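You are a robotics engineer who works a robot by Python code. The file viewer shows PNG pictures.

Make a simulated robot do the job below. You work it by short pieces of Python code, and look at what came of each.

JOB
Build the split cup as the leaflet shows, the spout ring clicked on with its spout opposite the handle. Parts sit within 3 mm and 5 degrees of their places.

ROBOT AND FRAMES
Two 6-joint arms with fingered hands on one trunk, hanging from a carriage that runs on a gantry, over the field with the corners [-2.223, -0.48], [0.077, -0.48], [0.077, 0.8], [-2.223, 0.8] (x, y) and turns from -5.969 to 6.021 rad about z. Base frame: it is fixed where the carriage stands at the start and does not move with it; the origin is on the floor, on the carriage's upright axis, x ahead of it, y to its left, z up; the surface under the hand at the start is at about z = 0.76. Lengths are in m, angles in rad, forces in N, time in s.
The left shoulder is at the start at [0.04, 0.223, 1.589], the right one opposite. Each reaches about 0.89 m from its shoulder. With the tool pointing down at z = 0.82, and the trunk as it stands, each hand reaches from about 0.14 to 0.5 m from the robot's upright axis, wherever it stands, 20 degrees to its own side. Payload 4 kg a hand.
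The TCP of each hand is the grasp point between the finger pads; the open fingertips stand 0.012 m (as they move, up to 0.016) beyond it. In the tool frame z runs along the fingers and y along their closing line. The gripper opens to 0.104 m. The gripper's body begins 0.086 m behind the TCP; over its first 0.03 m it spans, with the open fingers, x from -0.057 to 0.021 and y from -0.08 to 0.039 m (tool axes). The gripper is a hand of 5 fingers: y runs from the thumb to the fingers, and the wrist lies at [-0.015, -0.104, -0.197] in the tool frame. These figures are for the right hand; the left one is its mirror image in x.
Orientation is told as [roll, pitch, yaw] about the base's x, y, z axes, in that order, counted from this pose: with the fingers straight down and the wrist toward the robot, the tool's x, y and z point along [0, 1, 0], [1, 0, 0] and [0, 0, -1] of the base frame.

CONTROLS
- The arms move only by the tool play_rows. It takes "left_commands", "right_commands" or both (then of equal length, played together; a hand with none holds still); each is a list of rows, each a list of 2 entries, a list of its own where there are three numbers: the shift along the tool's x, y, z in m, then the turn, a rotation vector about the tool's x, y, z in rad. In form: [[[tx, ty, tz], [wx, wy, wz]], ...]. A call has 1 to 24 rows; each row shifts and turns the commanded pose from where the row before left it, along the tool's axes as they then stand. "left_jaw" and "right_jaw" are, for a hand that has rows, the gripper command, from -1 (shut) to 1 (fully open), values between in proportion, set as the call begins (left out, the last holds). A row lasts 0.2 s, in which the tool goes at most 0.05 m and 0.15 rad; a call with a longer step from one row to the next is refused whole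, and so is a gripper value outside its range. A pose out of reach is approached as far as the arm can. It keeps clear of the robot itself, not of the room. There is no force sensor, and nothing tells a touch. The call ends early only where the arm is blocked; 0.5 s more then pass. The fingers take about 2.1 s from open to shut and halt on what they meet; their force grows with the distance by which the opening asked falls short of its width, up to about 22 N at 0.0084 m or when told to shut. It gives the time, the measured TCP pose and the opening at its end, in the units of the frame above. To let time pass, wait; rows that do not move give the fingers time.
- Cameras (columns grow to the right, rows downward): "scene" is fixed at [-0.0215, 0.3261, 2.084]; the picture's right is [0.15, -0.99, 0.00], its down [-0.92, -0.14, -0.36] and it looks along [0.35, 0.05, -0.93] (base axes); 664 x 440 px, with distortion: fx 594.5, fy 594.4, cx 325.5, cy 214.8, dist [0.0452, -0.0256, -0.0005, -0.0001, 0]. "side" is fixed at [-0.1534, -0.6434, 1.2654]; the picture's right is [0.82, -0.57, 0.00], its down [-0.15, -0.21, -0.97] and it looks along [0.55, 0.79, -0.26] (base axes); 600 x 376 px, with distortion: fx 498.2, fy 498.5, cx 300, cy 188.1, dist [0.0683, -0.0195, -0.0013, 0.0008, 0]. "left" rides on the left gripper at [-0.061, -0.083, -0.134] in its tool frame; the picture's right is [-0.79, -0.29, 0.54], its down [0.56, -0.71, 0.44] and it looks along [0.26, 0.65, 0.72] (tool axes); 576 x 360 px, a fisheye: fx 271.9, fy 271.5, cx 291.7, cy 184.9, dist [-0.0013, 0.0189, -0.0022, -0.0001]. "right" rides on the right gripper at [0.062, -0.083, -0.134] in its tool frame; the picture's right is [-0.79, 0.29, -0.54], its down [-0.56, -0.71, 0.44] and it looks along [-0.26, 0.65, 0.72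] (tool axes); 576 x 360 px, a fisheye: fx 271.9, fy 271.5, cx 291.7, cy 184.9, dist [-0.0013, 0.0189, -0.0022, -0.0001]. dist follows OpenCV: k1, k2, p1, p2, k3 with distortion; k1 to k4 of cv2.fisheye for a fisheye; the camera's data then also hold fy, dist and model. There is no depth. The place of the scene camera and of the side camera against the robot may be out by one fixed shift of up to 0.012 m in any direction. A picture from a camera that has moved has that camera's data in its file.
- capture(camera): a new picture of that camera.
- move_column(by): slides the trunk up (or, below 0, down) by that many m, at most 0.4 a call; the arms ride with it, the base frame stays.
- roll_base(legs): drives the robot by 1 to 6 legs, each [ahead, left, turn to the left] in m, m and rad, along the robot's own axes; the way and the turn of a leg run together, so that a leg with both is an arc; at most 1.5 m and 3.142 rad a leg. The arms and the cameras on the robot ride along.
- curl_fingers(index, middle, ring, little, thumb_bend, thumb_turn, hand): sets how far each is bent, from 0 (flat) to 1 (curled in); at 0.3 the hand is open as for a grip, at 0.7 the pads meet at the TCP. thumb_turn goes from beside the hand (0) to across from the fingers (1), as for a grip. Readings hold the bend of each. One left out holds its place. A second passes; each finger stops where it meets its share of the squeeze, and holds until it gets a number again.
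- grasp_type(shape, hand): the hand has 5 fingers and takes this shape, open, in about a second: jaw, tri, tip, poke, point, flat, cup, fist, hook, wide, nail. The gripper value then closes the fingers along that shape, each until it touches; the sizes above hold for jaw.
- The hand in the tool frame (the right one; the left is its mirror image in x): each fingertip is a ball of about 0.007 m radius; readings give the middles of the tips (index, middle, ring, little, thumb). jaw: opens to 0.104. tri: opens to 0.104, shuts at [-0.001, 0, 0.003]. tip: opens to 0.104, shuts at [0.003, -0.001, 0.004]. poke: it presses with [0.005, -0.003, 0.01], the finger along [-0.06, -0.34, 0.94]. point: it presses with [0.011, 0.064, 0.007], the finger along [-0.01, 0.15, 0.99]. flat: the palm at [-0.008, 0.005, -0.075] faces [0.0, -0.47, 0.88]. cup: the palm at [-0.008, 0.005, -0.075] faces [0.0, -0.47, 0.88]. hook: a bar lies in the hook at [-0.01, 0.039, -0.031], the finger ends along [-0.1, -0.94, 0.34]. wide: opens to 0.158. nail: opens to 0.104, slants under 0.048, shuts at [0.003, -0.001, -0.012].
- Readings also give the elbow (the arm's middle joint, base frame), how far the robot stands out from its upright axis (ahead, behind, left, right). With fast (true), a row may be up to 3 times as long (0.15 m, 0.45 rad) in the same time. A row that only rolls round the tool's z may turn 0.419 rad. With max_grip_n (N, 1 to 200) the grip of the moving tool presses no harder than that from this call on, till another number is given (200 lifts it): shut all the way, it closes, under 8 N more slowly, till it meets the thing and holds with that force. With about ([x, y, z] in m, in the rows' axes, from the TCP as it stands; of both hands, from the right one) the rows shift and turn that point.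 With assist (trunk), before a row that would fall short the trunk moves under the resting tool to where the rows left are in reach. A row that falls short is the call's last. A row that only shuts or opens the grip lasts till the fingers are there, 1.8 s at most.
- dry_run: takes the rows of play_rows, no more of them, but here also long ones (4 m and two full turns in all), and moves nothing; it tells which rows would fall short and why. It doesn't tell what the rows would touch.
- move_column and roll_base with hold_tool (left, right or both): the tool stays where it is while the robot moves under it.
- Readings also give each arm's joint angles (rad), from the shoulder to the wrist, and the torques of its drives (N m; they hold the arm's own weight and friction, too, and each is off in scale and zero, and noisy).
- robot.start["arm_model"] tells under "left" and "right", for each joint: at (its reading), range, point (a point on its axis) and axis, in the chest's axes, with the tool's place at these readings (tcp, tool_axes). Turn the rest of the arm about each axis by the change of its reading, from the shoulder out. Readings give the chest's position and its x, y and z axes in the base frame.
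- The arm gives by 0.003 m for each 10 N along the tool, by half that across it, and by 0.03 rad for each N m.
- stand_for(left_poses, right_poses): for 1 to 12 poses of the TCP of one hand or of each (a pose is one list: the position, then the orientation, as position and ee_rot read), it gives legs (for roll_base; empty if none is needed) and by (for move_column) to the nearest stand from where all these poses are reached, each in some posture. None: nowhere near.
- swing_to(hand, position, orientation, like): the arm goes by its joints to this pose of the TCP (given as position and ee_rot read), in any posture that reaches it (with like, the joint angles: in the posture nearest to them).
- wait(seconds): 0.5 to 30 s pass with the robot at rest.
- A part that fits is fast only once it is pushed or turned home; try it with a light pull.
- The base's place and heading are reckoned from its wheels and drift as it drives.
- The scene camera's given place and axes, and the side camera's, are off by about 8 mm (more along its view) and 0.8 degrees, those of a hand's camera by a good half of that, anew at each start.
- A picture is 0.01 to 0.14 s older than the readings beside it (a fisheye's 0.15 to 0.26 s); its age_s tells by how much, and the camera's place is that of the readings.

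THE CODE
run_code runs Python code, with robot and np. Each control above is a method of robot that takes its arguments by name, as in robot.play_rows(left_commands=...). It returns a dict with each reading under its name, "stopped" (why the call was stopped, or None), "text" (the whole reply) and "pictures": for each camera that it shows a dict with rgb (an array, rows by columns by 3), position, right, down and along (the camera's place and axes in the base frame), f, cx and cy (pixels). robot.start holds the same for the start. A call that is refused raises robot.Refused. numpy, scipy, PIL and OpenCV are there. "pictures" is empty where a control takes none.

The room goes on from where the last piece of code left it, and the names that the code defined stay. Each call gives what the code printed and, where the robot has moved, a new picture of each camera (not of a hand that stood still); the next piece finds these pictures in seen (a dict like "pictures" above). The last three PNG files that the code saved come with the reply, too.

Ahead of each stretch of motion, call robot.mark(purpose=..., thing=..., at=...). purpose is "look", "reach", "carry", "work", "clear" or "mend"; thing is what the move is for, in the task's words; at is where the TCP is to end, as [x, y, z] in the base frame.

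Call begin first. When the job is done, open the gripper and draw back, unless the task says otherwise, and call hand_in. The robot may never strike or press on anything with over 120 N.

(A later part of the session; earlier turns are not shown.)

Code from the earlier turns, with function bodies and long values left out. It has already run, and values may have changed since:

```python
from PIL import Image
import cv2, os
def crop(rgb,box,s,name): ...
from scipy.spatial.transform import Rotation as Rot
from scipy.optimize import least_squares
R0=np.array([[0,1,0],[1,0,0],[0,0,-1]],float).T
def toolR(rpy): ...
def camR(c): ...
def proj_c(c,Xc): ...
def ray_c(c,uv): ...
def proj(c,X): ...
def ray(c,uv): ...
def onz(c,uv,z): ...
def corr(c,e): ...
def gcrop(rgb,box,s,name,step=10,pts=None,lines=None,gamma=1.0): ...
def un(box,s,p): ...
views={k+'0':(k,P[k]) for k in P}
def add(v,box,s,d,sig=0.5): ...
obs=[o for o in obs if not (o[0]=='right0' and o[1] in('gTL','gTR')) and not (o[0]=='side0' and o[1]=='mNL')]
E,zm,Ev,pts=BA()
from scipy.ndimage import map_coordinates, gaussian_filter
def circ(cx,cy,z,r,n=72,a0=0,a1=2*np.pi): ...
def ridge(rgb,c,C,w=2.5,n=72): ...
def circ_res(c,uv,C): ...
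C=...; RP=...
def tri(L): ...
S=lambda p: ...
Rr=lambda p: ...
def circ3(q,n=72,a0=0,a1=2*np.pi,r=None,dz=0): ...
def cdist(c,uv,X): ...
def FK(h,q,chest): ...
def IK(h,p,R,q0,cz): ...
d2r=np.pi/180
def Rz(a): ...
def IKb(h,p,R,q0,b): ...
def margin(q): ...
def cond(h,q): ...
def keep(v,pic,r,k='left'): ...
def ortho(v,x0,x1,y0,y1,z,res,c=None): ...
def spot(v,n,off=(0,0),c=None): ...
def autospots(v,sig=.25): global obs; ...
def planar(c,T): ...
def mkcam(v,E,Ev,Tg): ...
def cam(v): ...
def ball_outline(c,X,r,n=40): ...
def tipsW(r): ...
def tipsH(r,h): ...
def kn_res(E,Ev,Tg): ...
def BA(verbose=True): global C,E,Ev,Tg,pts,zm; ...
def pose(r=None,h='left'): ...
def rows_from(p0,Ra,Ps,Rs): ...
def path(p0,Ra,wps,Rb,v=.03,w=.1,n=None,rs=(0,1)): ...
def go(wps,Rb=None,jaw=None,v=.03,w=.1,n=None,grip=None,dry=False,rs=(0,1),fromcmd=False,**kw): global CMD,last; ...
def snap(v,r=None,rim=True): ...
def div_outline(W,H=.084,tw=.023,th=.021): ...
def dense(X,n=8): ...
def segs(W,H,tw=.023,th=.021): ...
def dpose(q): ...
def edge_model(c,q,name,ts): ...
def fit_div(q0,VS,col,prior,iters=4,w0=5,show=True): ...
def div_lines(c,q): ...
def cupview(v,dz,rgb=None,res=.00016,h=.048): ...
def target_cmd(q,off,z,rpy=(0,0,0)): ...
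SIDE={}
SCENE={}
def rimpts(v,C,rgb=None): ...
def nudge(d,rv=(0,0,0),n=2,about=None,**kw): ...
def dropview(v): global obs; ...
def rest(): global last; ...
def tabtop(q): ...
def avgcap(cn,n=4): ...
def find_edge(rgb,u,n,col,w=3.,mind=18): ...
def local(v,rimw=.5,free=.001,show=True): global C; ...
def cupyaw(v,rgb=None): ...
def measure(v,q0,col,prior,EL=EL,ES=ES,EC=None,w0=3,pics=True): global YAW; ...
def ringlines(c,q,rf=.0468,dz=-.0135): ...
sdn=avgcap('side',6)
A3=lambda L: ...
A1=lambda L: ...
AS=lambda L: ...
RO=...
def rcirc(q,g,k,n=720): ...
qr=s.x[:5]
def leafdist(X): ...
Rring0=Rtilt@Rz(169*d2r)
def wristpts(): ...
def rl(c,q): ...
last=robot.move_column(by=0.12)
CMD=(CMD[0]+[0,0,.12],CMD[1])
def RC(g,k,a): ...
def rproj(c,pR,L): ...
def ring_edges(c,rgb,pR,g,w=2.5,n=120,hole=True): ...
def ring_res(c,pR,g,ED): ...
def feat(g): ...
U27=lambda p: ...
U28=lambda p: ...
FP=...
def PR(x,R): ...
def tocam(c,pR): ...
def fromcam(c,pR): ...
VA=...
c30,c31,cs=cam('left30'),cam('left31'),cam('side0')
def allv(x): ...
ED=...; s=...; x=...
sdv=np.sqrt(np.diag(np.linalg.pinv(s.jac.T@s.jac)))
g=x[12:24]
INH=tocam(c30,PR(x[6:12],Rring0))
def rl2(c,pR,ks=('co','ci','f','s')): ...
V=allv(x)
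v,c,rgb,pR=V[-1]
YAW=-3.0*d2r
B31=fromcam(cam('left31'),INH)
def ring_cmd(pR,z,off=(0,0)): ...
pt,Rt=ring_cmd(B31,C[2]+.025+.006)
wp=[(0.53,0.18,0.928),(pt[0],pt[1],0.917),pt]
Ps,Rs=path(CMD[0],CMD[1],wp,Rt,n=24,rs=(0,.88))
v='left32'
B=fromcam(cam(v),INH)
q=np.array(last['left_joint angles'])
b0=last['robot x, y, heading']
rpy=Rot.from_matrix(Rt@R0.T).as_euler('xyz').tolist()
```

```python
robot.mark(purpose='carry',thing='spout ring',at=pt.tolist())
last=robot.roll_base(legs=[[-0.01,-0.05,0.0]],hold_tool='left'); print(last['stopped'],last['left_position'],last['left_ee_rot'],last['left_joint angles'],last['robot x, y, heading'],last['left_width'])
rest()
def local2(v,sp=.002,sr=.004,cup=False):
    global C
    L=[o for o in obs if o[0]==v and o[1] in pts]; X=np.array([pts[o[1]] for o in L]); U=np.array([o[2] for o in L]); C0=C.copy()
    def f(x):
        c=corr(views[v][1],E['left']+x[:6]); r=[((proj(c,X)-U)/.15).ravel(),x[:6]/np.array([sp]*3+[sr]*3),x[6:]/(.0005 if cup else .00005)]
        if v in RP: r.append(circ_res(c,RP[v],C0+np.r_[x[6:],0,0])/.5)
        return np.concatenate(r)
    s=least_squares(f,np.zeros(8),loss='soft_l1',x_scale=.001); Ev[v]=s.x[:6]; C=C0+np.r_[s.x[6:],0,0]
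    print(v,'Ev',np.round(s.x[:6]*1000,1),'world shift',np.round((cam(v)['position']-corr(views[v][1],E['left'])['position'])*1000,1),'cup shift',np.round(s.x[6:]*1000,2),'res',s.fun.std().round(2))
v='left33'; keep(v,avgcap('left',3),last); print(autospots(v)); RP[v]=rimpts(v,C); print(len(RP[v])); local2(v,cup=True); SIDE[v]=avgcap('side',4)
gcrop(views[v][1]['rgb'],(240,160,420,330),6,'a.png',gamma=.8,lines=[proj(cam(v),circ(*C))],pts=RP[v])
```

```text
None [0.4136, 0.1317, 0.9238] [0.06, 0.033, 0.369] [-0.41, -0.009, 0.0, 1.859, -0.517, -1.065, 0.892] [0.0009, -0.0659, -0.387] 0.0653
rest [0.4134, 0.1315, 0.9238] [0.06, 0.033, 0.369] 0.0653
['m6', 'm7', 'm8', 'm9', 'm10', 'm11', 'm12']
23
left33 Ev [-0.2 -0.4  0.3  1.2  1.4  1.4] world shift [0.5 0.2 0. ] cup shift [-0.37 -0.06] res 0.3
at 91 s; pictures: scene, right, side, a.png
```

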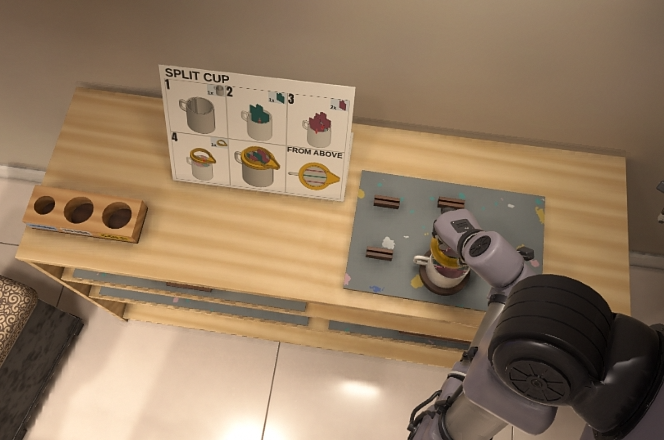

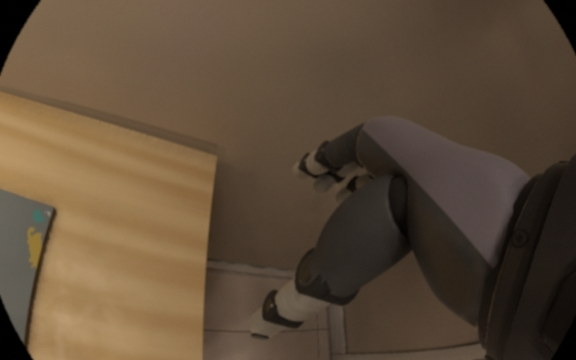

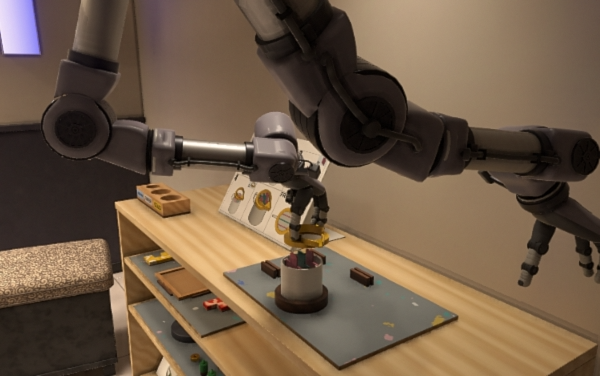

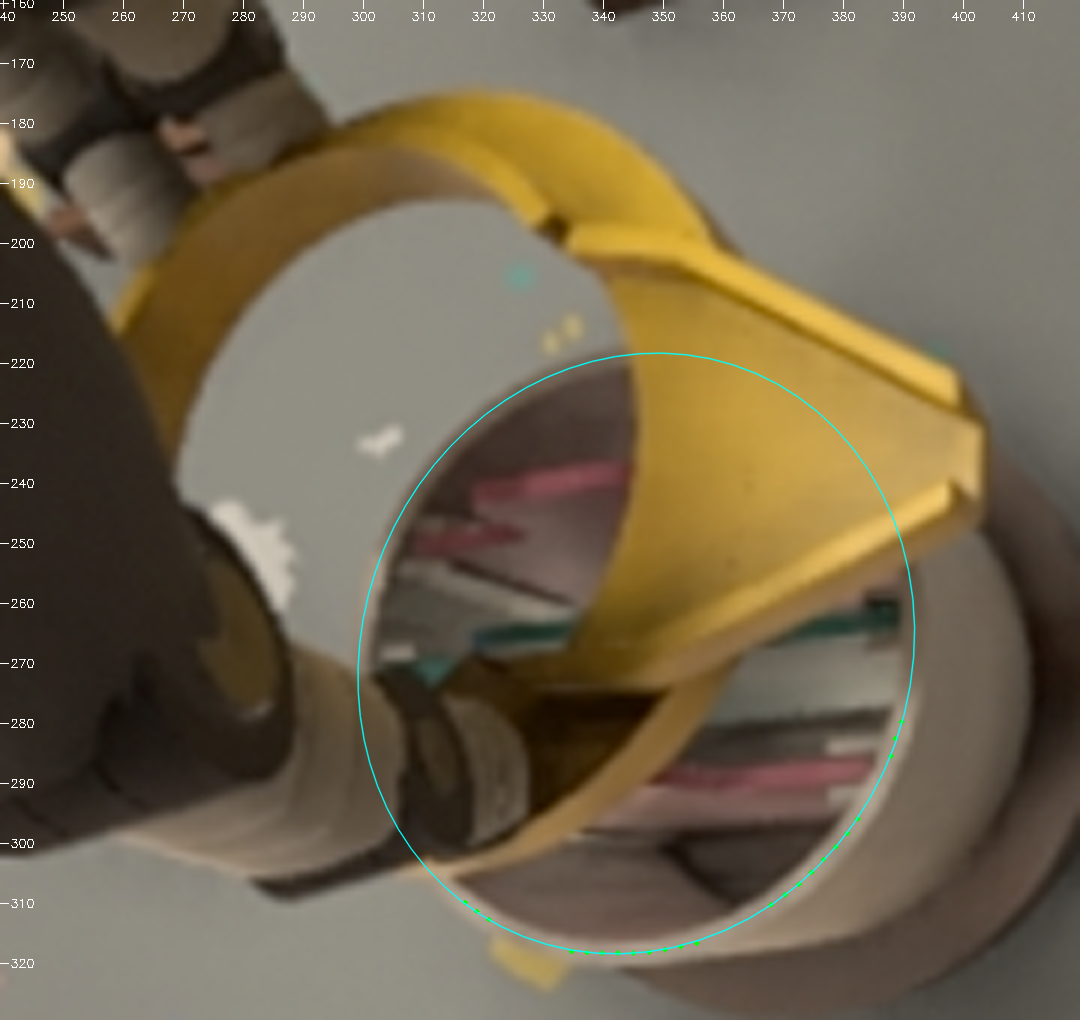

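```python
C[:2]=[.3987,.1257]; local2('left33')
U6=lambda p:un((240,160),6,p)
FP['left32']=dict(tR=U6((948,403)),tL=U6((940,510)),wR=U6((568,243))); FP['left33']=dict(tR=U6((955,388)),tL=U6((947,495)),wR=U6((572,238)))
def RCm(g,k,n=720):
    a=np.linspace(0,2*np.pi,n); r,z={'c':((g[0]+g[1])/2,0),'f':(g[2],g[3]),'s':(g[2],g[4]),'b':(g[1],g[3]),'i':(g[0],g[5])}[k]
    return np.c_[r*np.cos(a),r*np.sin(a),np.full(n,z)]
air=['left31','left32','left33']; base={v:fromcam(cam(v),INH) for v in air}; cams={v:cam(v) for v in air+list({o[0] for o in RO})+['left27','left28']}
g0=np.array([.0335,.0361,.0463,-.0147,-.0249,-.0174,.07,.0046,-.005,.0278,.0227,-.0054])
x=np.r_[qr[:3],0,0,0,g0,np.concatenate([np.r_[base[v][0],0,0,0] for v in air])]
def airv(x):
    L=[]
    for i,v in enumerate(air):
        pR=PR(x[18+6*i:24+6*i],base[v][1]); L+=[(v,cams[v],views[v][1]['rgb'],pR),('s'+v,cs,SIDE[v]['rgb'],pR)]
    return L
def okside(e,c): return True
for it in range(3):
    ED={v:ring_edges(c,rgb,pR,x[6:18],w=2) for v,c,rgb,pR in airv(x)}
    def f(x):
        g=x[6:18]; A=PR(x[:6],Rring0); r=[cdist(cams[v],np.array(U),A[0]+RCm(g,k)@A[1].T)/.45 for v,k,U in RO]
        for v in('left1','left3','left27','left28'):
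            for k,p in FP[v].items(): r.append((rproj(cams[v],A,np.array([feat(g)[k]]))[0]-p)/.5)
        for v,c,rgb,pR in airv(x):
            if ED[v]: r.append(ring_res(c,pR,g,ED[v])*np.array([e[4] for e in ED[v]])/.6)
            for k,p in FP.get(v,{}).items(): r.append((rproj(c,pR,np.array([feat(g)[k]]))[0]-p)/.5)
        ih=[tocam(cams[v],PR(x[18+6*i:24+6*i],base[v][1])) for i,v in enumerate(air)]
        for a,b in zip(ih[:-1],ih[1:]): r+= [(a[0]-b[0])/.0005,Rot.from_matrix(a[1].T@b[1]).as_rotvec()/.01]
        r.append([(g[1]-g[0]-.0026)/.0005]); return np.concatenate(r)
    s=least_squares(f,x,loss='soft_l1',f_scale=.7,x_scale=np.r_[[.001]*3+[.02]*3+[.001]*12+([.001]*3+[.02]*3)*3],max_nfev=12); x=s.x
g=x[6:18]; print('A',x[:3].round(4),(x[3:6]/d2r).round(2)); print('g',(g*1000).round(1))
for v,c,rgb,pR in airv(x): r=ring_res(c,pR,g,ED[v]); print(v,len(r),np.round([np.median(r),r.std()],2),pR[0].round(4),(Rot.from_matrix(pR[1]).as_euler('xyz')/d2r).round(2),(tocam(c,pR)[0]*1000).round(1) if v[0]=='l' else '')
V=airv(x); v,c,rgb,pR=V[-2]; B33=pR; INH=tocam(c,pR)
gcrop(rgb,(245,160,415,320),6,'a.png',lines=rl2(c,pR,('co','ci','f','s','ui','fi')),pts=[e[2] for e in ED[v]]+list(rproj(c,pR,np.array(list(feat(g).values())))),gamma=.8)
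v,c,rgb,pR=V[-1]; gcrop(rgb,(272,215,342,260),14,'b.png',lines=rl2(c,pR),pts=[e[2] for e in ED[v]],gamma=.8)
```

```text
left33 Ev [-0.3 -1.   0.6  0.1  2.3  2.5] world shift [1.1 0.3 0.2] cup shift [-0.01  0.  ] res 0.39
A [0.6497 0.2293 0.7888] [0.21 0.1  0.81]
g [ 33.9  36.   46.7 -14.5 -24.3 -17.9  70.8   4.8  -4.8  27.8  22.7  -5.7]
left31 126 [0.01 0.49] [0.6506 0.2299 0.9088] [  2.13  -7.1  169.09] [ -2.2  30.6 175.2]
sleft31 111 [-0.02  0.58] [0.6506 0.2299 0.9088] [  2.13  -7.1  169.09] 
left32 101 [-0.09  0.59] [0.4147 0.1316 0.9204] [  -0.8    -2.2  -104.01] [ -2.3  30.3 175.5]
sleft32 162 [0.09 0.79] [0.4147 0.1316 0.9204] [  -0.8    -2.2  -104.01] 
left33 103 [-0.12  0.62] [0.4154 0.1331 0.9203] [  -0.65   -2.23 -103.03] [ -1.8  30.3 175.6]
sleft33 162 [0.01 0.94] [0.4154 0.1331 0.9203] [  -0.65   -2.23 -103.03]
at 91 s; pictures: a.png, b.png
```

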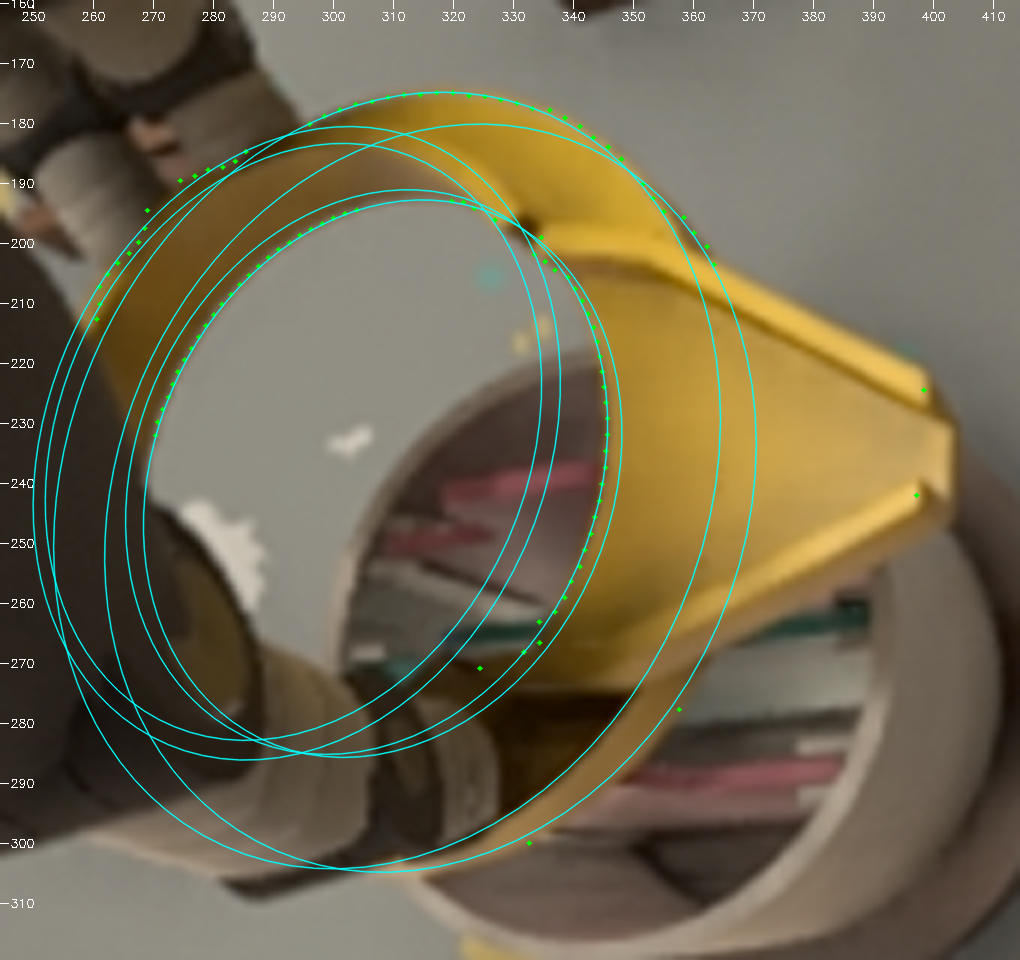

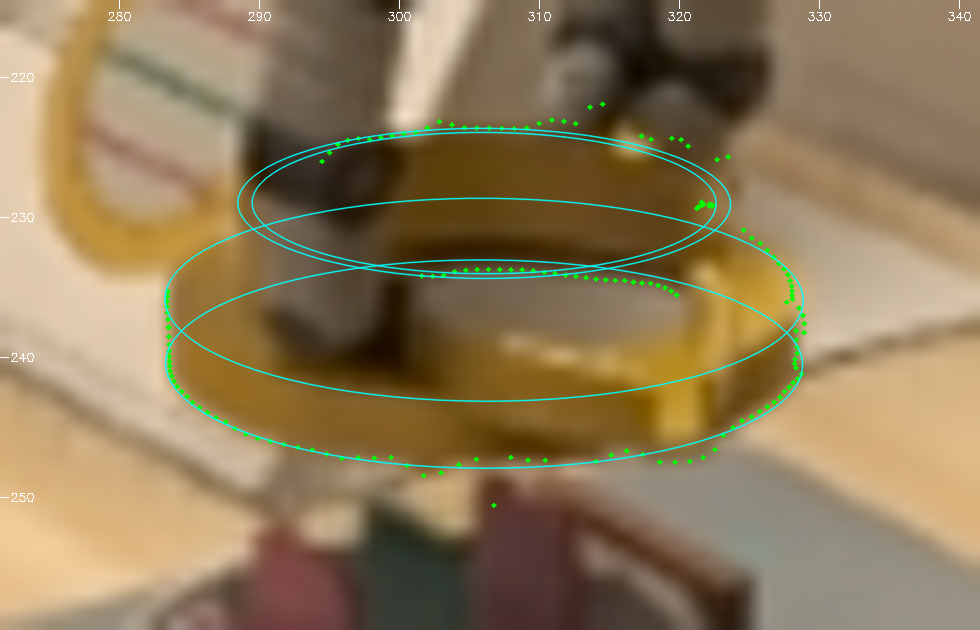

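```python
def RC(g,k,a):
    r,z={'co':(g[1],0),'f':(g[2],g[3]),'s':(g[2],g[4]),'ci':(g[0],0),'fi':(g[0],g[3]),'ui':(g[0],g[5]),'si':(.0438,g[4])}[k]
    return np.c_[r*np.cos(a),r*np.sin(a),np.full(len(a),z)]
def ring_edges(c,rgb,pR,g,w=2.5,n=120,hole=True):
    a=np.linspace(-np.pi,np.pi,n,endpoint=False); im=rgb.astype(float); out=[]; fish=c['model']=='fisheye'
    poly={k:rproj(c,pR,RC(g,k,a)).astype(np.float32) for k in('co','f','s','ci','fi','ui','si')}
    gap=abs(a)<43*d2r; L=RC(g,'ci',a); L[gap,0]+=.05; poly['ci']=rproj(c,pR,L).astype(np.float32)
    s=np.arange(-w-2.5,w+2.51,.1)
    hull=cv2.convexHull(rproj(c,pR,np.array([[x_,y_*sy,z_] for x_,y_ in((.075,.008),(.03,.027)) for sy in(-1,1) for z_ in(-.004,-.018)])).astype(np.float32))
    for grp,sg in((('co','f','s'),1),(('ci','fi','ui','si'),-1)):
        if sg<0 and not hole: continue
        for k in grp:
            L=RC(g,k,a); u=rproj(c,pR,L); t=rproj(c,pR,RC(g,k,a+1e-3))-u; t/=np.linalg.norm(t,axis=1)[:,None]; nn=np.c_[t[:,1],-t[:,0]]
            nn*=(sg*np.sign((nn*(u-u.mean(0))).sum(1)))[:,None]
            for i in range(n):
                if k in('co','ci') and abs(a[i])<50*d2r: continue
                if sg>0 and cv2.pointPolygonTest(hull,tuple(map(float,u[i])),True)>-1.5: continue
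                if k in('co','f') and 80*d2r<a[i]<140*d2r: continue   # fingers
                if k=='fi' and abs(a[i])>28*d2r: continue
                if any(sg*cv2.pointPolygonTest(poly[j],tuple(map(float,u[i])),True)>-.3 for j in grp if j!=k): continue
                v=np.stack([map_coordinates(im[...,q],[u[i,1]+s*nn[i,1],u[i,0]+s*nn[i,0]],order=1) for q in range(3)],1)
                y=v[:,2]/(v[:,0]+v[:,1]+20); yi=y[:12].mean(); yo=y[-12:].mean()
                if yi>.21 or yo<.22 or yo-yi<.1: continue
                kk=np.where(y<(yi+yo)/2)[0][-1]
                if kk<24 or kk>len(s)-26: continue
                A=v[kk-24:kk-16].mean(0); B=v[kk+17:kk+25].mean(0); Yw=np.array([.3,.59,.11]); dY=(B-A)@Yw
                f=((v[kk-16:kk+17]-A)@Yw/dY) if abs(dY)>22 else (v[kk-16:kk+17,2]-A[2])/(B[2]-A[2])
                cr=np.where((f[:-1]<.5)&(f[1:]>=.5))[0]
                if len(cr)!=1: continue
                j=cr[0]; out.append((k,a[i],u[i]+nn[i]*(s[kk-16+j]+.1*(.5-f[j])/(f[j+1]-f[j])),nn[i],(1. if abs(dY)>22 else .5)*(1 if fish else .6)))
    return out
for it in range(3):
    ED={v:ring_edges(c,rgb,pR,x[6:18],w=2) for v,c,rgb,pR in airv(x)}
    s=least_squares(f,x,loss='soft_l1',f_scale=.7,x_scale=np.r_[[.001]*3+[.02]*3+[.001]*12+([.001]*3+[.02]*3)*3],max_nfev=12); x=s.x
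g=x[6:18]; print('A',x[:3].round(4),(x[3:6]/d2r).round(2)); print('g',(g*1000).round(1))
for v,c,rgb,pR in airv(x): r=ring_res(c,pR,g,ED[v]); print(v,len(r),np.round([np.median(r),r.std()],2),pR[0].round(4),(Rot.from_matrix(pR[1]).as_euler('xyz')/d2r).round(2),(tocam(c,pR)[0]*1000).round(1) if v[0]=='l' else '',{k:round(float(np.median([q for q,e in zip(r,ED[v]) if e[0]==k])),2) for k in {e[0] for e in ED[v]}})
V=airv(x); v,c,rgb,pR=V[-2]; B33=pR; INH=tocam(c,pR)
v,c,rgb,pR=V[-1]; gcrop(rgb,(272,215,342,260),14,'b.png',lines=rl2(c,pR,('co','f','s','si')),pts=[e[2] for e in ED[v]],gamma=.8)
```

```text
A [0.6494 0.2293 0.7889] [0.19 0.36 0.78]
g [ 33.3  36.2  46.5 -14.5 -24.7 -16.3  70.1   4.8  -5.3  27.5  22.7  -5.7]
left31 91 [-0.02  0.31] [0.65   0.2301 0.9092] [  1.85  -7.73 169.16] [ -2.   30.5 174.5] {'fi': 0.0, 'ui': -0.01, 's': -0.15, 'co': 0.14, 'f': -0.02}
sleft31 102 [-0.14  0.46] [0.65   0.2301 0.9092] [  1.85  -7.73 169.16]  {'f': -0.66, 's': 0.08, 'co': -0.28}
left32 84 [-0.01  0.27] [0.4139 0.1308 0.9211] [  -0.47   -2.86 -103.71] [ -2.   30.6 174.2] {'fi': 0.04, 'ui': -0.03, 's': -0.08, 'co': -0.21, 'f': 0.05}
sleft32 126 [-0.09  0.48] [0.4139 0.1308 0.9211] [  -0.47   -2.86 -103.71]  {'fi': -0.41, 's': -0.2, 'co': 0.1, 'f': -0.05, 'si': 0.14}
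left33 82 [-0.01  0.57] [0.4147 0.1322 0.9211] [  -0.41   -2.82 -102.74] [ -1.5  30.5 174.2] {'fi': 0.04, 'ui': -0.05, 's': 0.03, 'co': 0.09, 'f': 0.24}
sleft33 127 [-0.08  0.68] [0.4147 0.1322 0.9211] [  -0.41   -2.82 -102.74]  {'fi': -0.37, 's': -0.14, 'co': -0.17, 'f': -0.08, 'si': 0.13}
at 91 s; pictures: b.png
```

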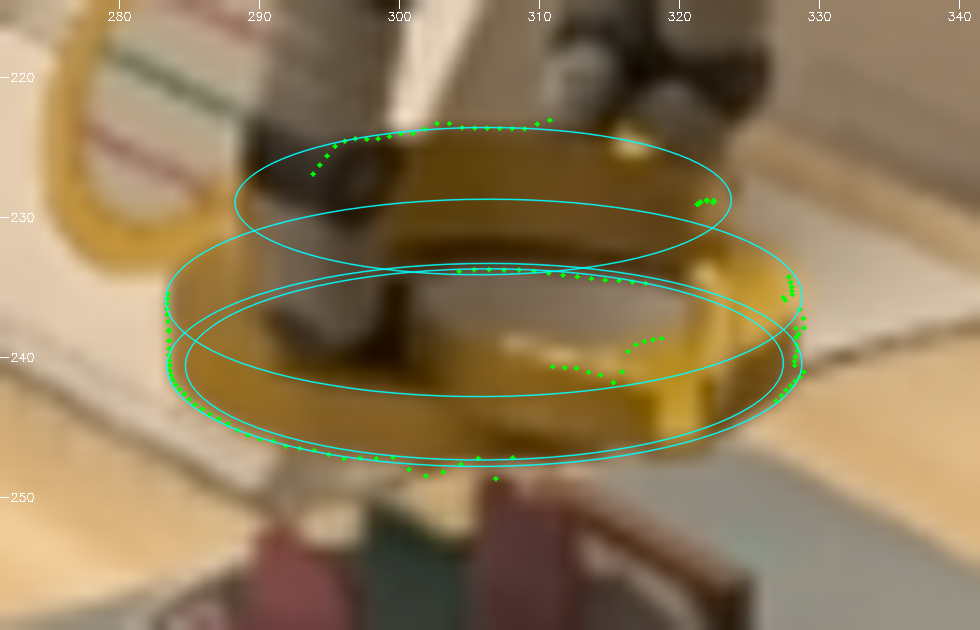

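```python
CMD=pose()
pt,Rt=ring_cmd(B33,C[2]+.0247+.003); print(pt,Rot.from_matrix(Rt@R0.T).as_euler('xyz')/d2r)
wp=[(pt[0]+.001,pt[1]+.0005,0.912),pt]
Ps,Rs=path(CMD[0],CMD[1],wp,Rt,n=8,rs=(0,.55)); dr=robot.dry_run(left_commands=rows_from(*CMD,Ps+[pt+[0,0,-.025]],Rs+[Rt]))['text']; print(dr)
assert dr.startswith('every')
robot.mark(purpose='carry',thing='spout ring',at=pt.tolist())
go(wp,Rt,fromcmd=True,n=8,rs=(0,.55)); rest(); print(last['left_fingertips'],last['left_joint torques'])
def fit_ring(v,pR0,show=True,side=True,prior=.0008):
    c=cam(v); x=np.r_[pR0[0],0,0,0]; VV=[(c,views[v][1]['rgb'])]+([(cs,SIDE[v]['rgb'])] if side else [])
    for it in range(3):
        ED=[ring_edges(cc,rgb,PR(x,pR0[1]),g,w=2) for cc,rgb in VV]
        def f(x):
            pR=PR(x,pR0[1]); r=[ring_res(cc,pR,g,e)*np.array([q[4] for q in e])/.6 for (cc,rgb),e in zip(VV,ED)]
            for k,p in FP.get(v,{}).items(): r.append((rproj(c,pR,np.array([feat(g)[k]]))[0]-p)/.5)
            r+=[(x[:3]-pR0[0])/prior,x[3:]/(prior*15)]; return np.concatenate(r)
        s=least_squares(f,x,loss='soft_l1',f_scale=.7,x_scale=[.001]*3+[.02]*3); x=s.x
    pR=PR(x,pR0[1]); sb=pR[0]+pR[1][:,2]*g[4]
    print('top',np.round((pR[0]-C[:3])*1000,1),'skirt bottom centre',np.round((sb-C[:3])*1000,1),'normal deg',np.round(pR[1][:2,2]/d2r,2),'heading',round(np.degrees(np.arctan2(pR[1][1,0],pR[1][0,0])),1),'vs prior',np.round((x[:3]-pR0[0])*1000,1),[(len(e),round(float(ring_res(cc,pR,g,e).std()),2)) for (cc,rgb),e in zip(VV,ED)])
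    if show:
        gcrop(VV[0][1],(245,160,415,320),6,'a.png',lines=rl2(c,pR,('f','s','ui'))+[proj(c,circ(*C))],pts=[e[2] for e in ED[0]]+list(rproj(c,pR,np.array(list(feat(g).values())))),gamma=.8)
        a=gcrop(SIDE[v]['rgb'],(268,235,338,280),13,None,lines=rl2(cs,pR,('co','f','s'))+[proj(cs,circ(C[0],C[1],C[2]-.025,.0428))],pts=[e[2] for e in ED[1]] if side else None,gamma=.8)
        Image.fromarray(np.vstack([a,gcrop(SIDE[v]['rgb'],(268,235,338,280),13,None,gamma=.8)])).save('b.png')
    return pR
def ringlook(v,**kw):
    keep(v,avgcap('left',3),last); print(autospots(v)); local2(v,sp=.001,sr=.003); SIDE[v]=avgcap('side',4); SCENE[v]=avgcap('scene',4)
    pR=fit_ring(v,fromcam(cam(v),INH),**kw); gcrop(SCENE[v]['rgb'],(405,225,485,300),12,'c.png',step=5,gamma=.8,lines=rl2(cam('scene0'),pR,('f',))); return pR
B=ringlook('left34')
```

```text
[0.39754439 0.12461794 0.88816937] [ 5.54585117e+00 -2.50621662e-02  3.09270304e+01]
every row is in reach
left fingertips at the last pose, as now bent (base frame): [[0.435, 0.137, 0.857], [0.425, 0.153, 0.859], [0.382, 0.14, 0.93], [0.373, 0.152, 0.937], [0.362, 0.103, 0.859]]
t 93.1 stop None pos [0.398, 0.1242, 0.8871] rot [0.094, 0.002, 0.536] w 0.0654 chest z 1.4888 err mm [ 0.5 -0.4 -1.1]
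rest [0.398, 0.1241, 0.8873] [0.093, 0.001, 0.534] 0.0654
[[-0.0086, 0.0392, 0.0039], [0.0093, 0.0392, 0.0041], [0.0273, -0.0047, -0.066], [0.0432, -0.0068, -0.0717], [0.0013, -0.0409, 0.0032]] [2.13, -0.35, -0.11, 8.75, -1.28, 0.17, 0.0]
['m2', 'm7', 'm8', 'm9', 'm10', 'm11', 'm12']
left34 Ev [ 0.2  0.3 -0.5  0.9  1.1 -0.7] world shift [-0.4 -0.4  0.1] cup shift [0. 0.] res 0.33
top [-0.   0.3 27.2] skirt bottom centre [0.1 0.6 2.5] normal deg [-0.23 -0.91] heading -93.2 vs prior [-0.1  1.  -0.8] [(72, 0.89), (108, 0.69)]
at 94 s; pictures: scene, left, side, a.png, b.png, c.png
```

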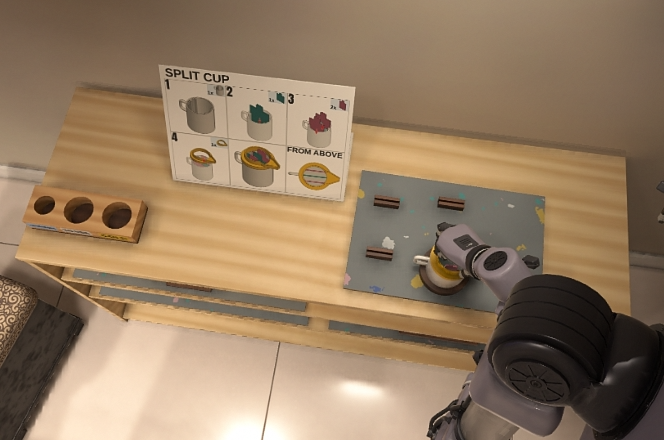

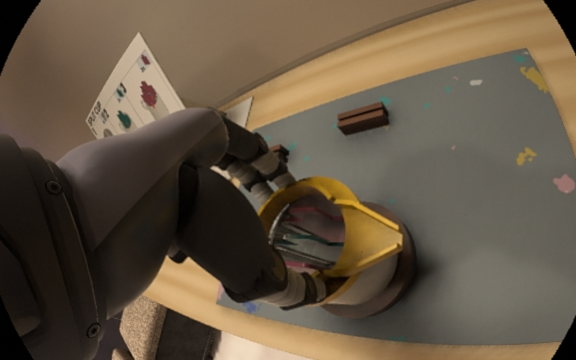

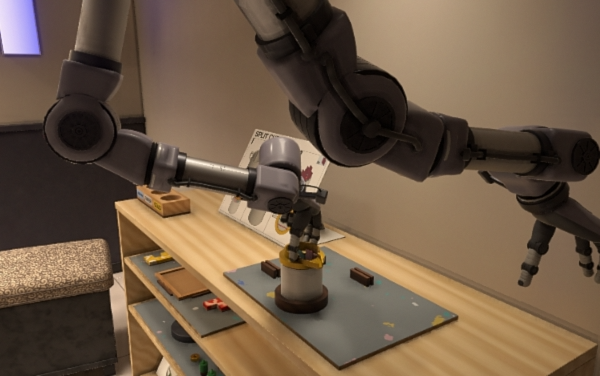

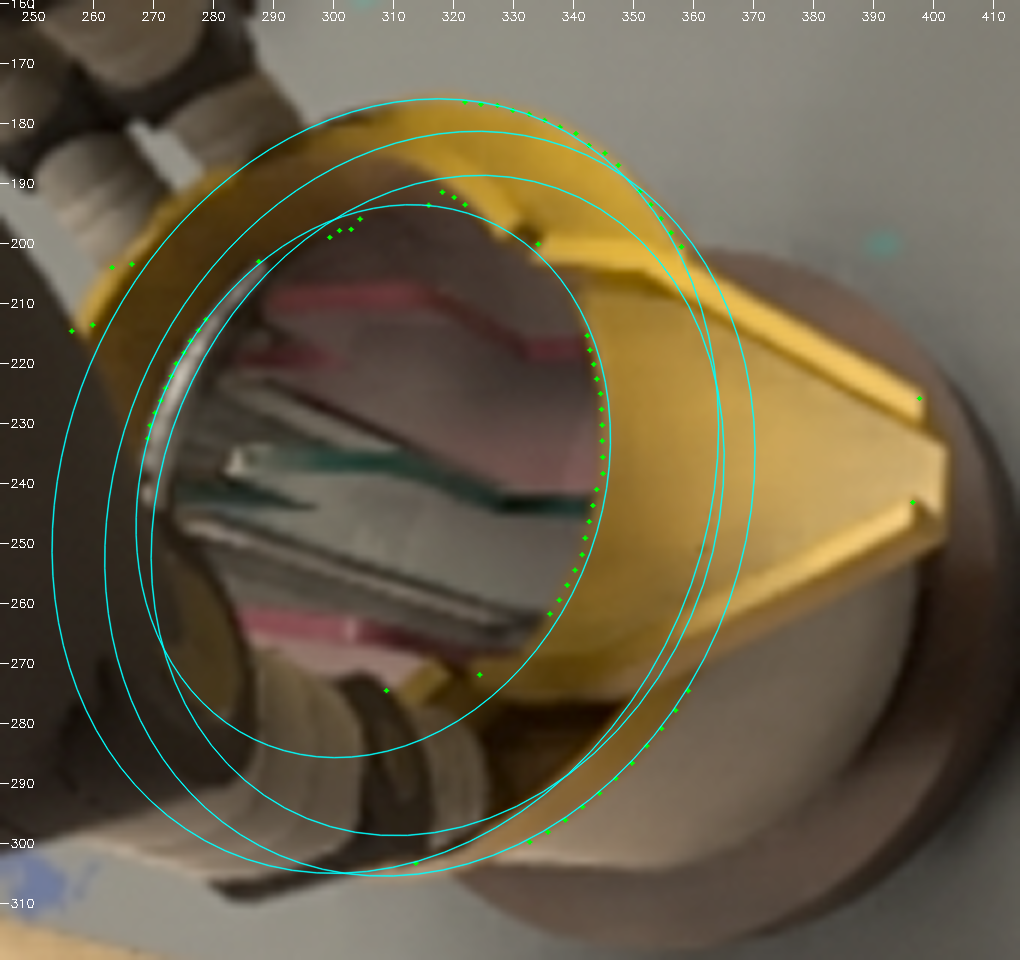

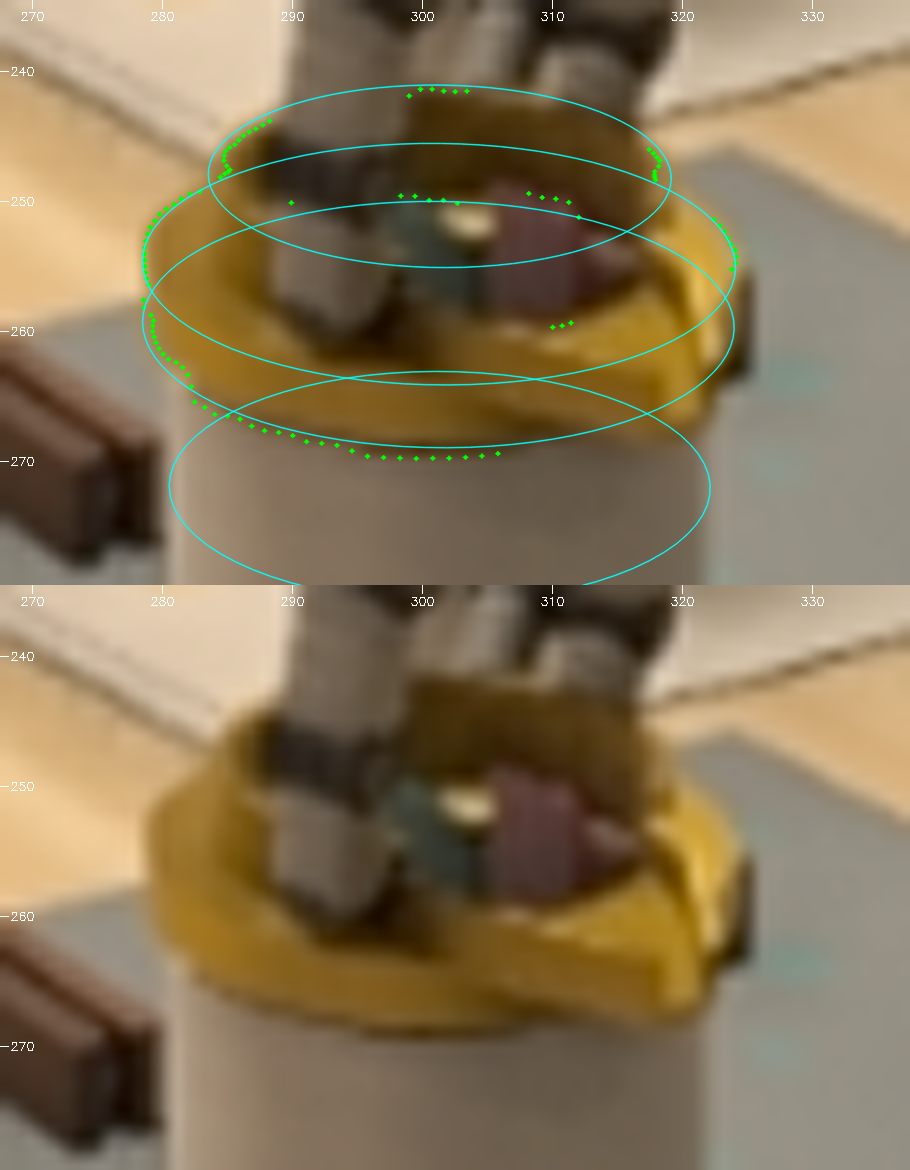

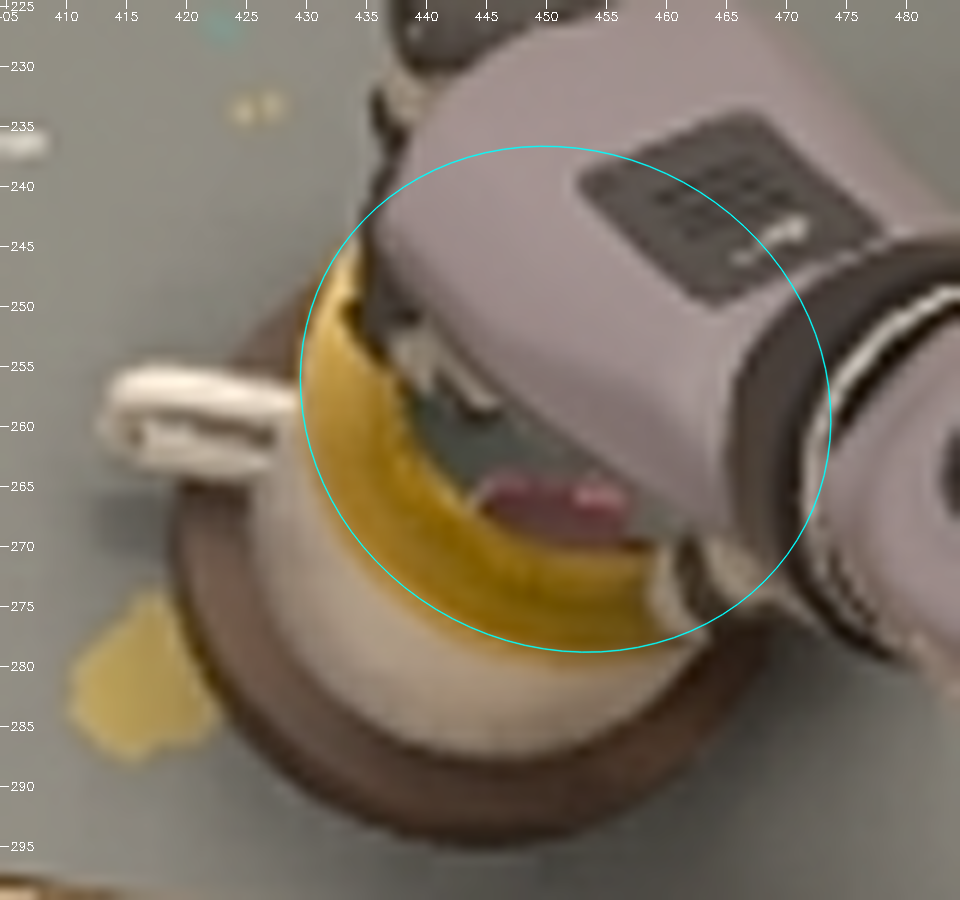

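```python
def jac():
    q=np.array(last['left_joint angles']); p,R,_=FK('left',q,np.zeros(3)); Rb=Rz(last['robot x, y, heading'][2]); M=[]
    for i in [0,1,3,4,5,6]:
        q2=q.copy(); q2[i]+=1e-4; a,b,_=FK('left',q2,np.zeros(3)); M.append(np.r_[Rb@(a-p),Rb@Rot.from_matrix(b@R.T).as_rotvec()]/1e-4)
    return np.array(M)
def force(t0):
    d=(np.array(last['left_joint torques'])-t0)[[0,1,3,4,5,6]]; W=1/np.array([.5,.5,.3,.06,.06,.04])
    J=jac(); A=np.vstack([J*W[:,None],np.c_[np.zeros((3,3)),np.eye(3)/.15]]); w=-np.linalg.lstsq(A,np.r_[d*W,0,0,0],rcond=None)[0]
    print('force on hand N',w[:3].round(1),'torque',w[3:].round(2),'z err mm',round((last['left_position'][2]-CMD[0][2])*1000,1)); return w
T0=np.array(last['left_joint torques'])
robot.mark(purpose='carry',thing='spout ring',at=(CMD[0]+[0,0,-.011]).tolist())
p=CMD[0]; go([p+[0,-.0003,-.001],p+[0,-.0003,-.0065]],CMD[1],fromcmd=True,n=4); rest(); force(T0); print(last['left_fingertips'])
INH=tocam(cam('left34'),B)
B=ringlook('left35')
```

```text
t 94.8 stop None pos [0.3987, 0.1239, 0.8819] rot [0.093, 0.0, 0.534] w 0.0652 chest z 1.4888 err mm [ 1.2 -0.4  0.2]
rest [0.3986, 0.124, 0.8819] [0.093, 0.001, 0.534] 0.0652
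force on hand N [-0.4 -0.1  0.2] torque [ 0.01  0.   -0.04] z err mm 0.2
[[-0.0086, 0.0392, 0.0039], [0.0093, 0.0392, 0.0041], [0.0273, -0.0047, -0.066], [0.0432, -0.0068, -0.0717], [-0.0002, -0.0414, 0.0033]]
['m2', 'm7', 'm8', 'm9', 'm10', 'm11', 'm12']
left35 Ev [ 0.3 -0.2  0.1  1.3  1.5 -0. ] world shift [ 0.2 -0.2 -0.1] cup shift [0. 0.] res 0.19
top [-0.1 -0.3 20.8] skirt bottom centre [-0.3 -0.5 -3.9] normal deg [0.41 0.26] heading -93.2 vs prior [ 0.3 -0.5  0. ] [(69, 0.97), (97, 0.91)]
at 95 s; pictures: scene, left, side, a.png, b.png, c.png
```

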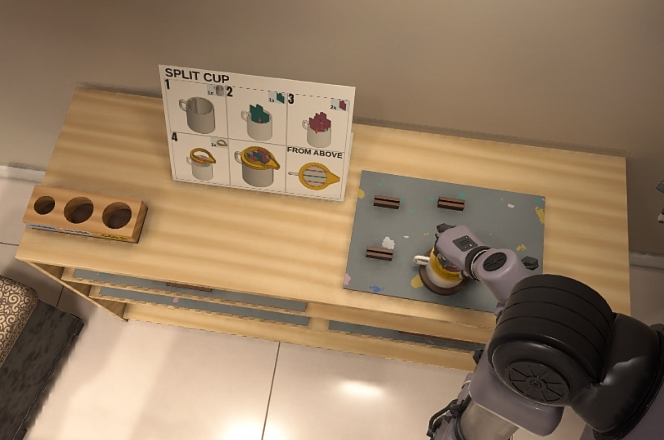

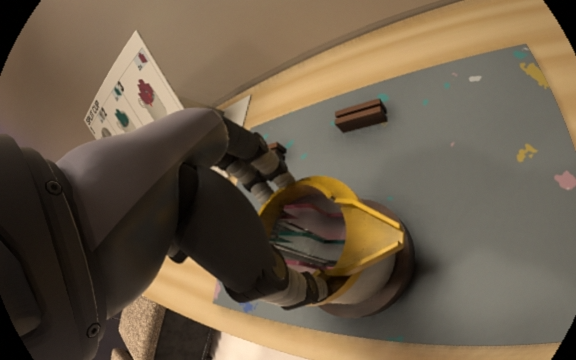

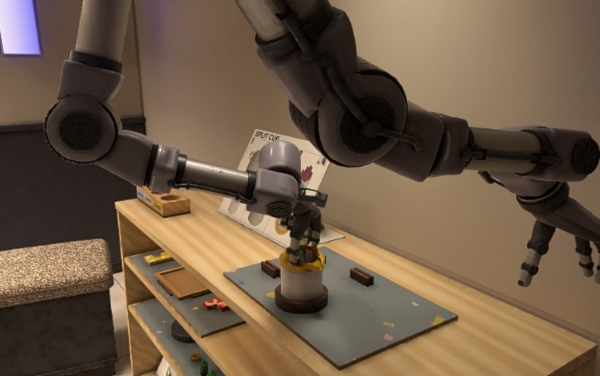

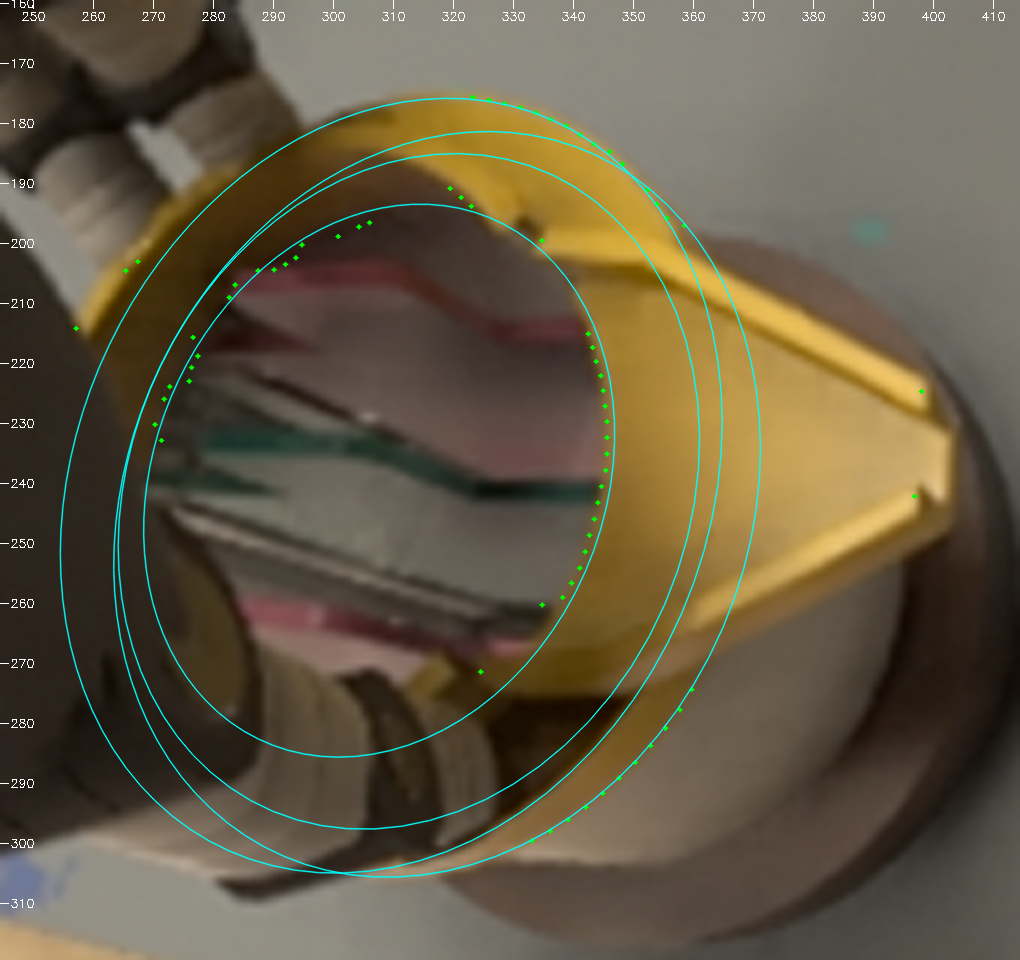

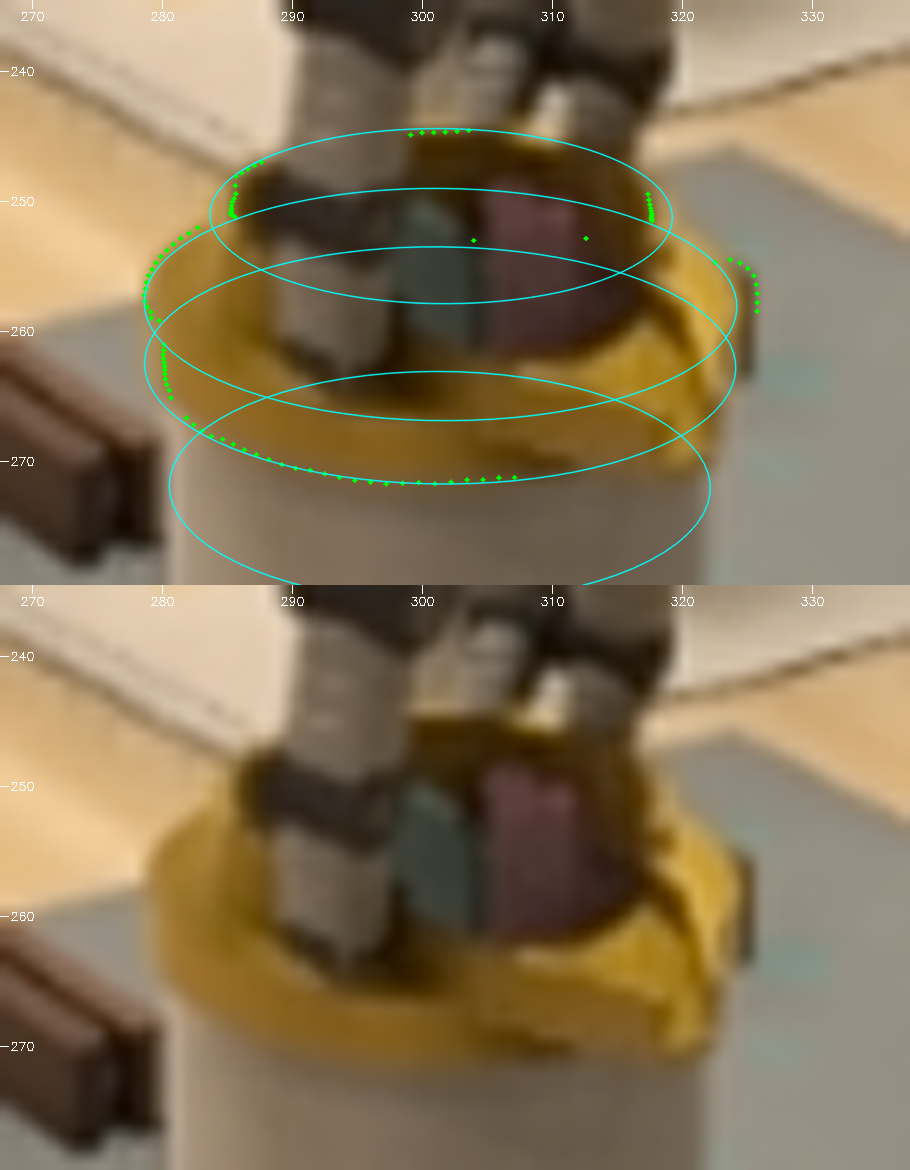

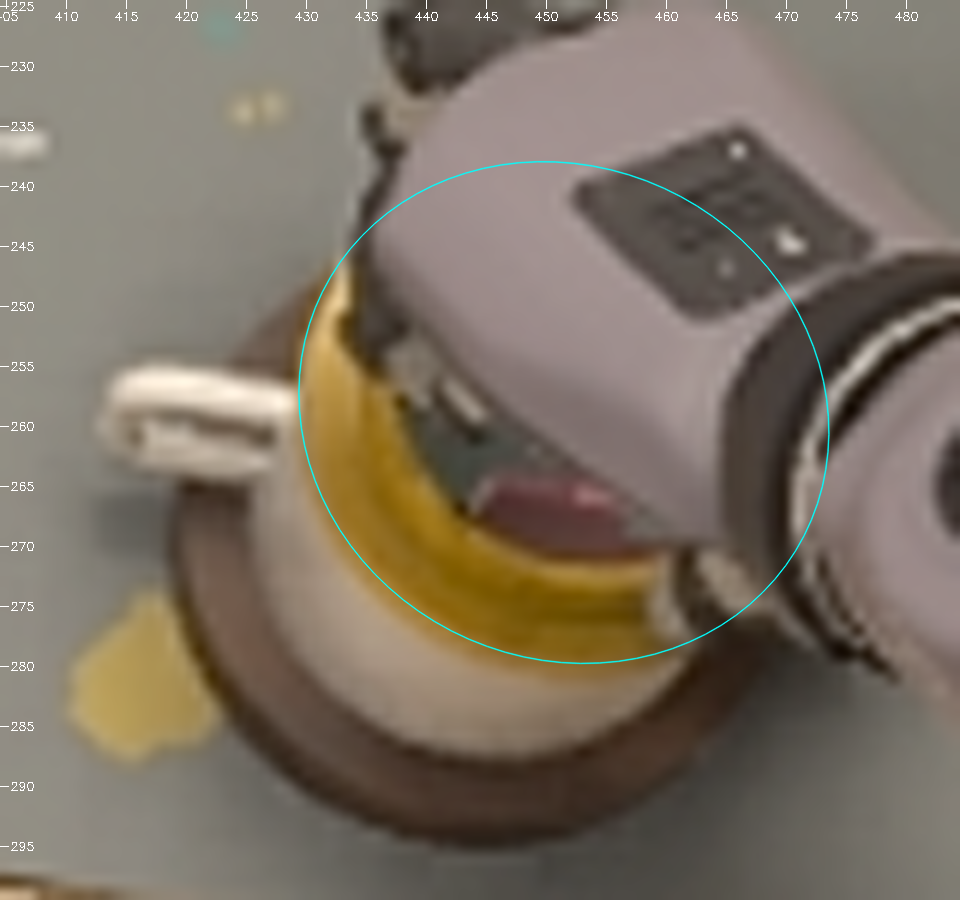

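```python
robot.mark(purpose='work',thing='spout ring',at=(CMD[0]+[0,0,-.012]).tolist())
for dz in(3,2.5,2.5,2.5,2.5):
    nudge((0,0,-dz),n=2); w=force(T0)
    if w[2]>19: break
rest(); force(T0); print(last['left_fingertips'])
B=ringlook('left36',prior=.002)
```

```text
t 96.0 stop None pos [0.3966, 0.1247, 0.877] rot [0.093, 0.0, 0.537] w 0.0653 chest z 1.4888 err mm [-0.9  0.4 -1.7]
force on hand N [-0.7  0.4  0.8] torque [ 0.05 -0.1   0.01] z err mm -1.7
t 96.7 stop None pos [0.3981, 0.1252, 0.8762] rot [0.093, 0.001, 0.535] w 0.0652 chest z 1.4889 err mm [0.6 0.9 0. ]
force on hand N [-1.7 -0.1  4.6] torque [ 0.03 -0.07  0.  ] z err mm 0.0
t 97.1 stop None pos [0.397, 0.1254, 0.8758] rot [0.095, -0.003, 0.535] w 0.0652 chest z 1.4889 err mm [-0.5  1.1  2.1]
force on hand N [-3.6  0.3 10.1] torque [-0.15  0.04 -0.05] z err mm 2.1
t 97.6 stop None pos [0.3982, 0.1246, 0.8737] rot [0.093, -0.002, 0.538] w 0.0649 chest z 1.4889 err mm [0.7 0.3 2.5]
force on hand N [-5.8 -1.9 18. ] torque [-0.15  0.18  0.04] z err mm 2.5
t 98.1 stop None pos [0.3987, 0.1246, 0.8734] rot [0.093, -0.003, 0.538] w 0.0644 chest z 1.4889 err mm [1.2 0.3 4.7]
force on hand N [-8.  -0.8 23.5] torque [-0.26  0.06  0.02] z err mm 4.7
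rest [0.3986, 0.1257, 0.8741] [0.092, -0.004, 0.536] 0.0644
force on hand N [-6.7 -0.5 21.9] torque [-0.17  0.08  0.06] z err mm 5.4
[[-0.0089, 0.0378, 0.0044], [0.0093, 0.0392, 0.0041], [0.0273, -0.0047, -0.066], [0.0432, -0.0068, -0.0717], [0.0012, -0.0419, 0.0027]]
['m2', 'm7', 'm8', 'm9', 'm10', 'm11', 'm12']
left36 Ev [-0.3  0.4 -0.8 -0.5  0.6 -1.6] world shift [-0.8 -0.2  0.5] cup shift [0. 0.] res 0.33
top [ 0.2  0.6 15.9] skirt bottom centre [-0.2 -0.1 -8.8] normal deg [0.9  1.67] heading -93.0 vs prior [-0.7 -0.1  1.6] [(72, 0.9), (86, 0.97)]
at 99 s; pictures: scene, left, side, a.png, b.png, c.png
```

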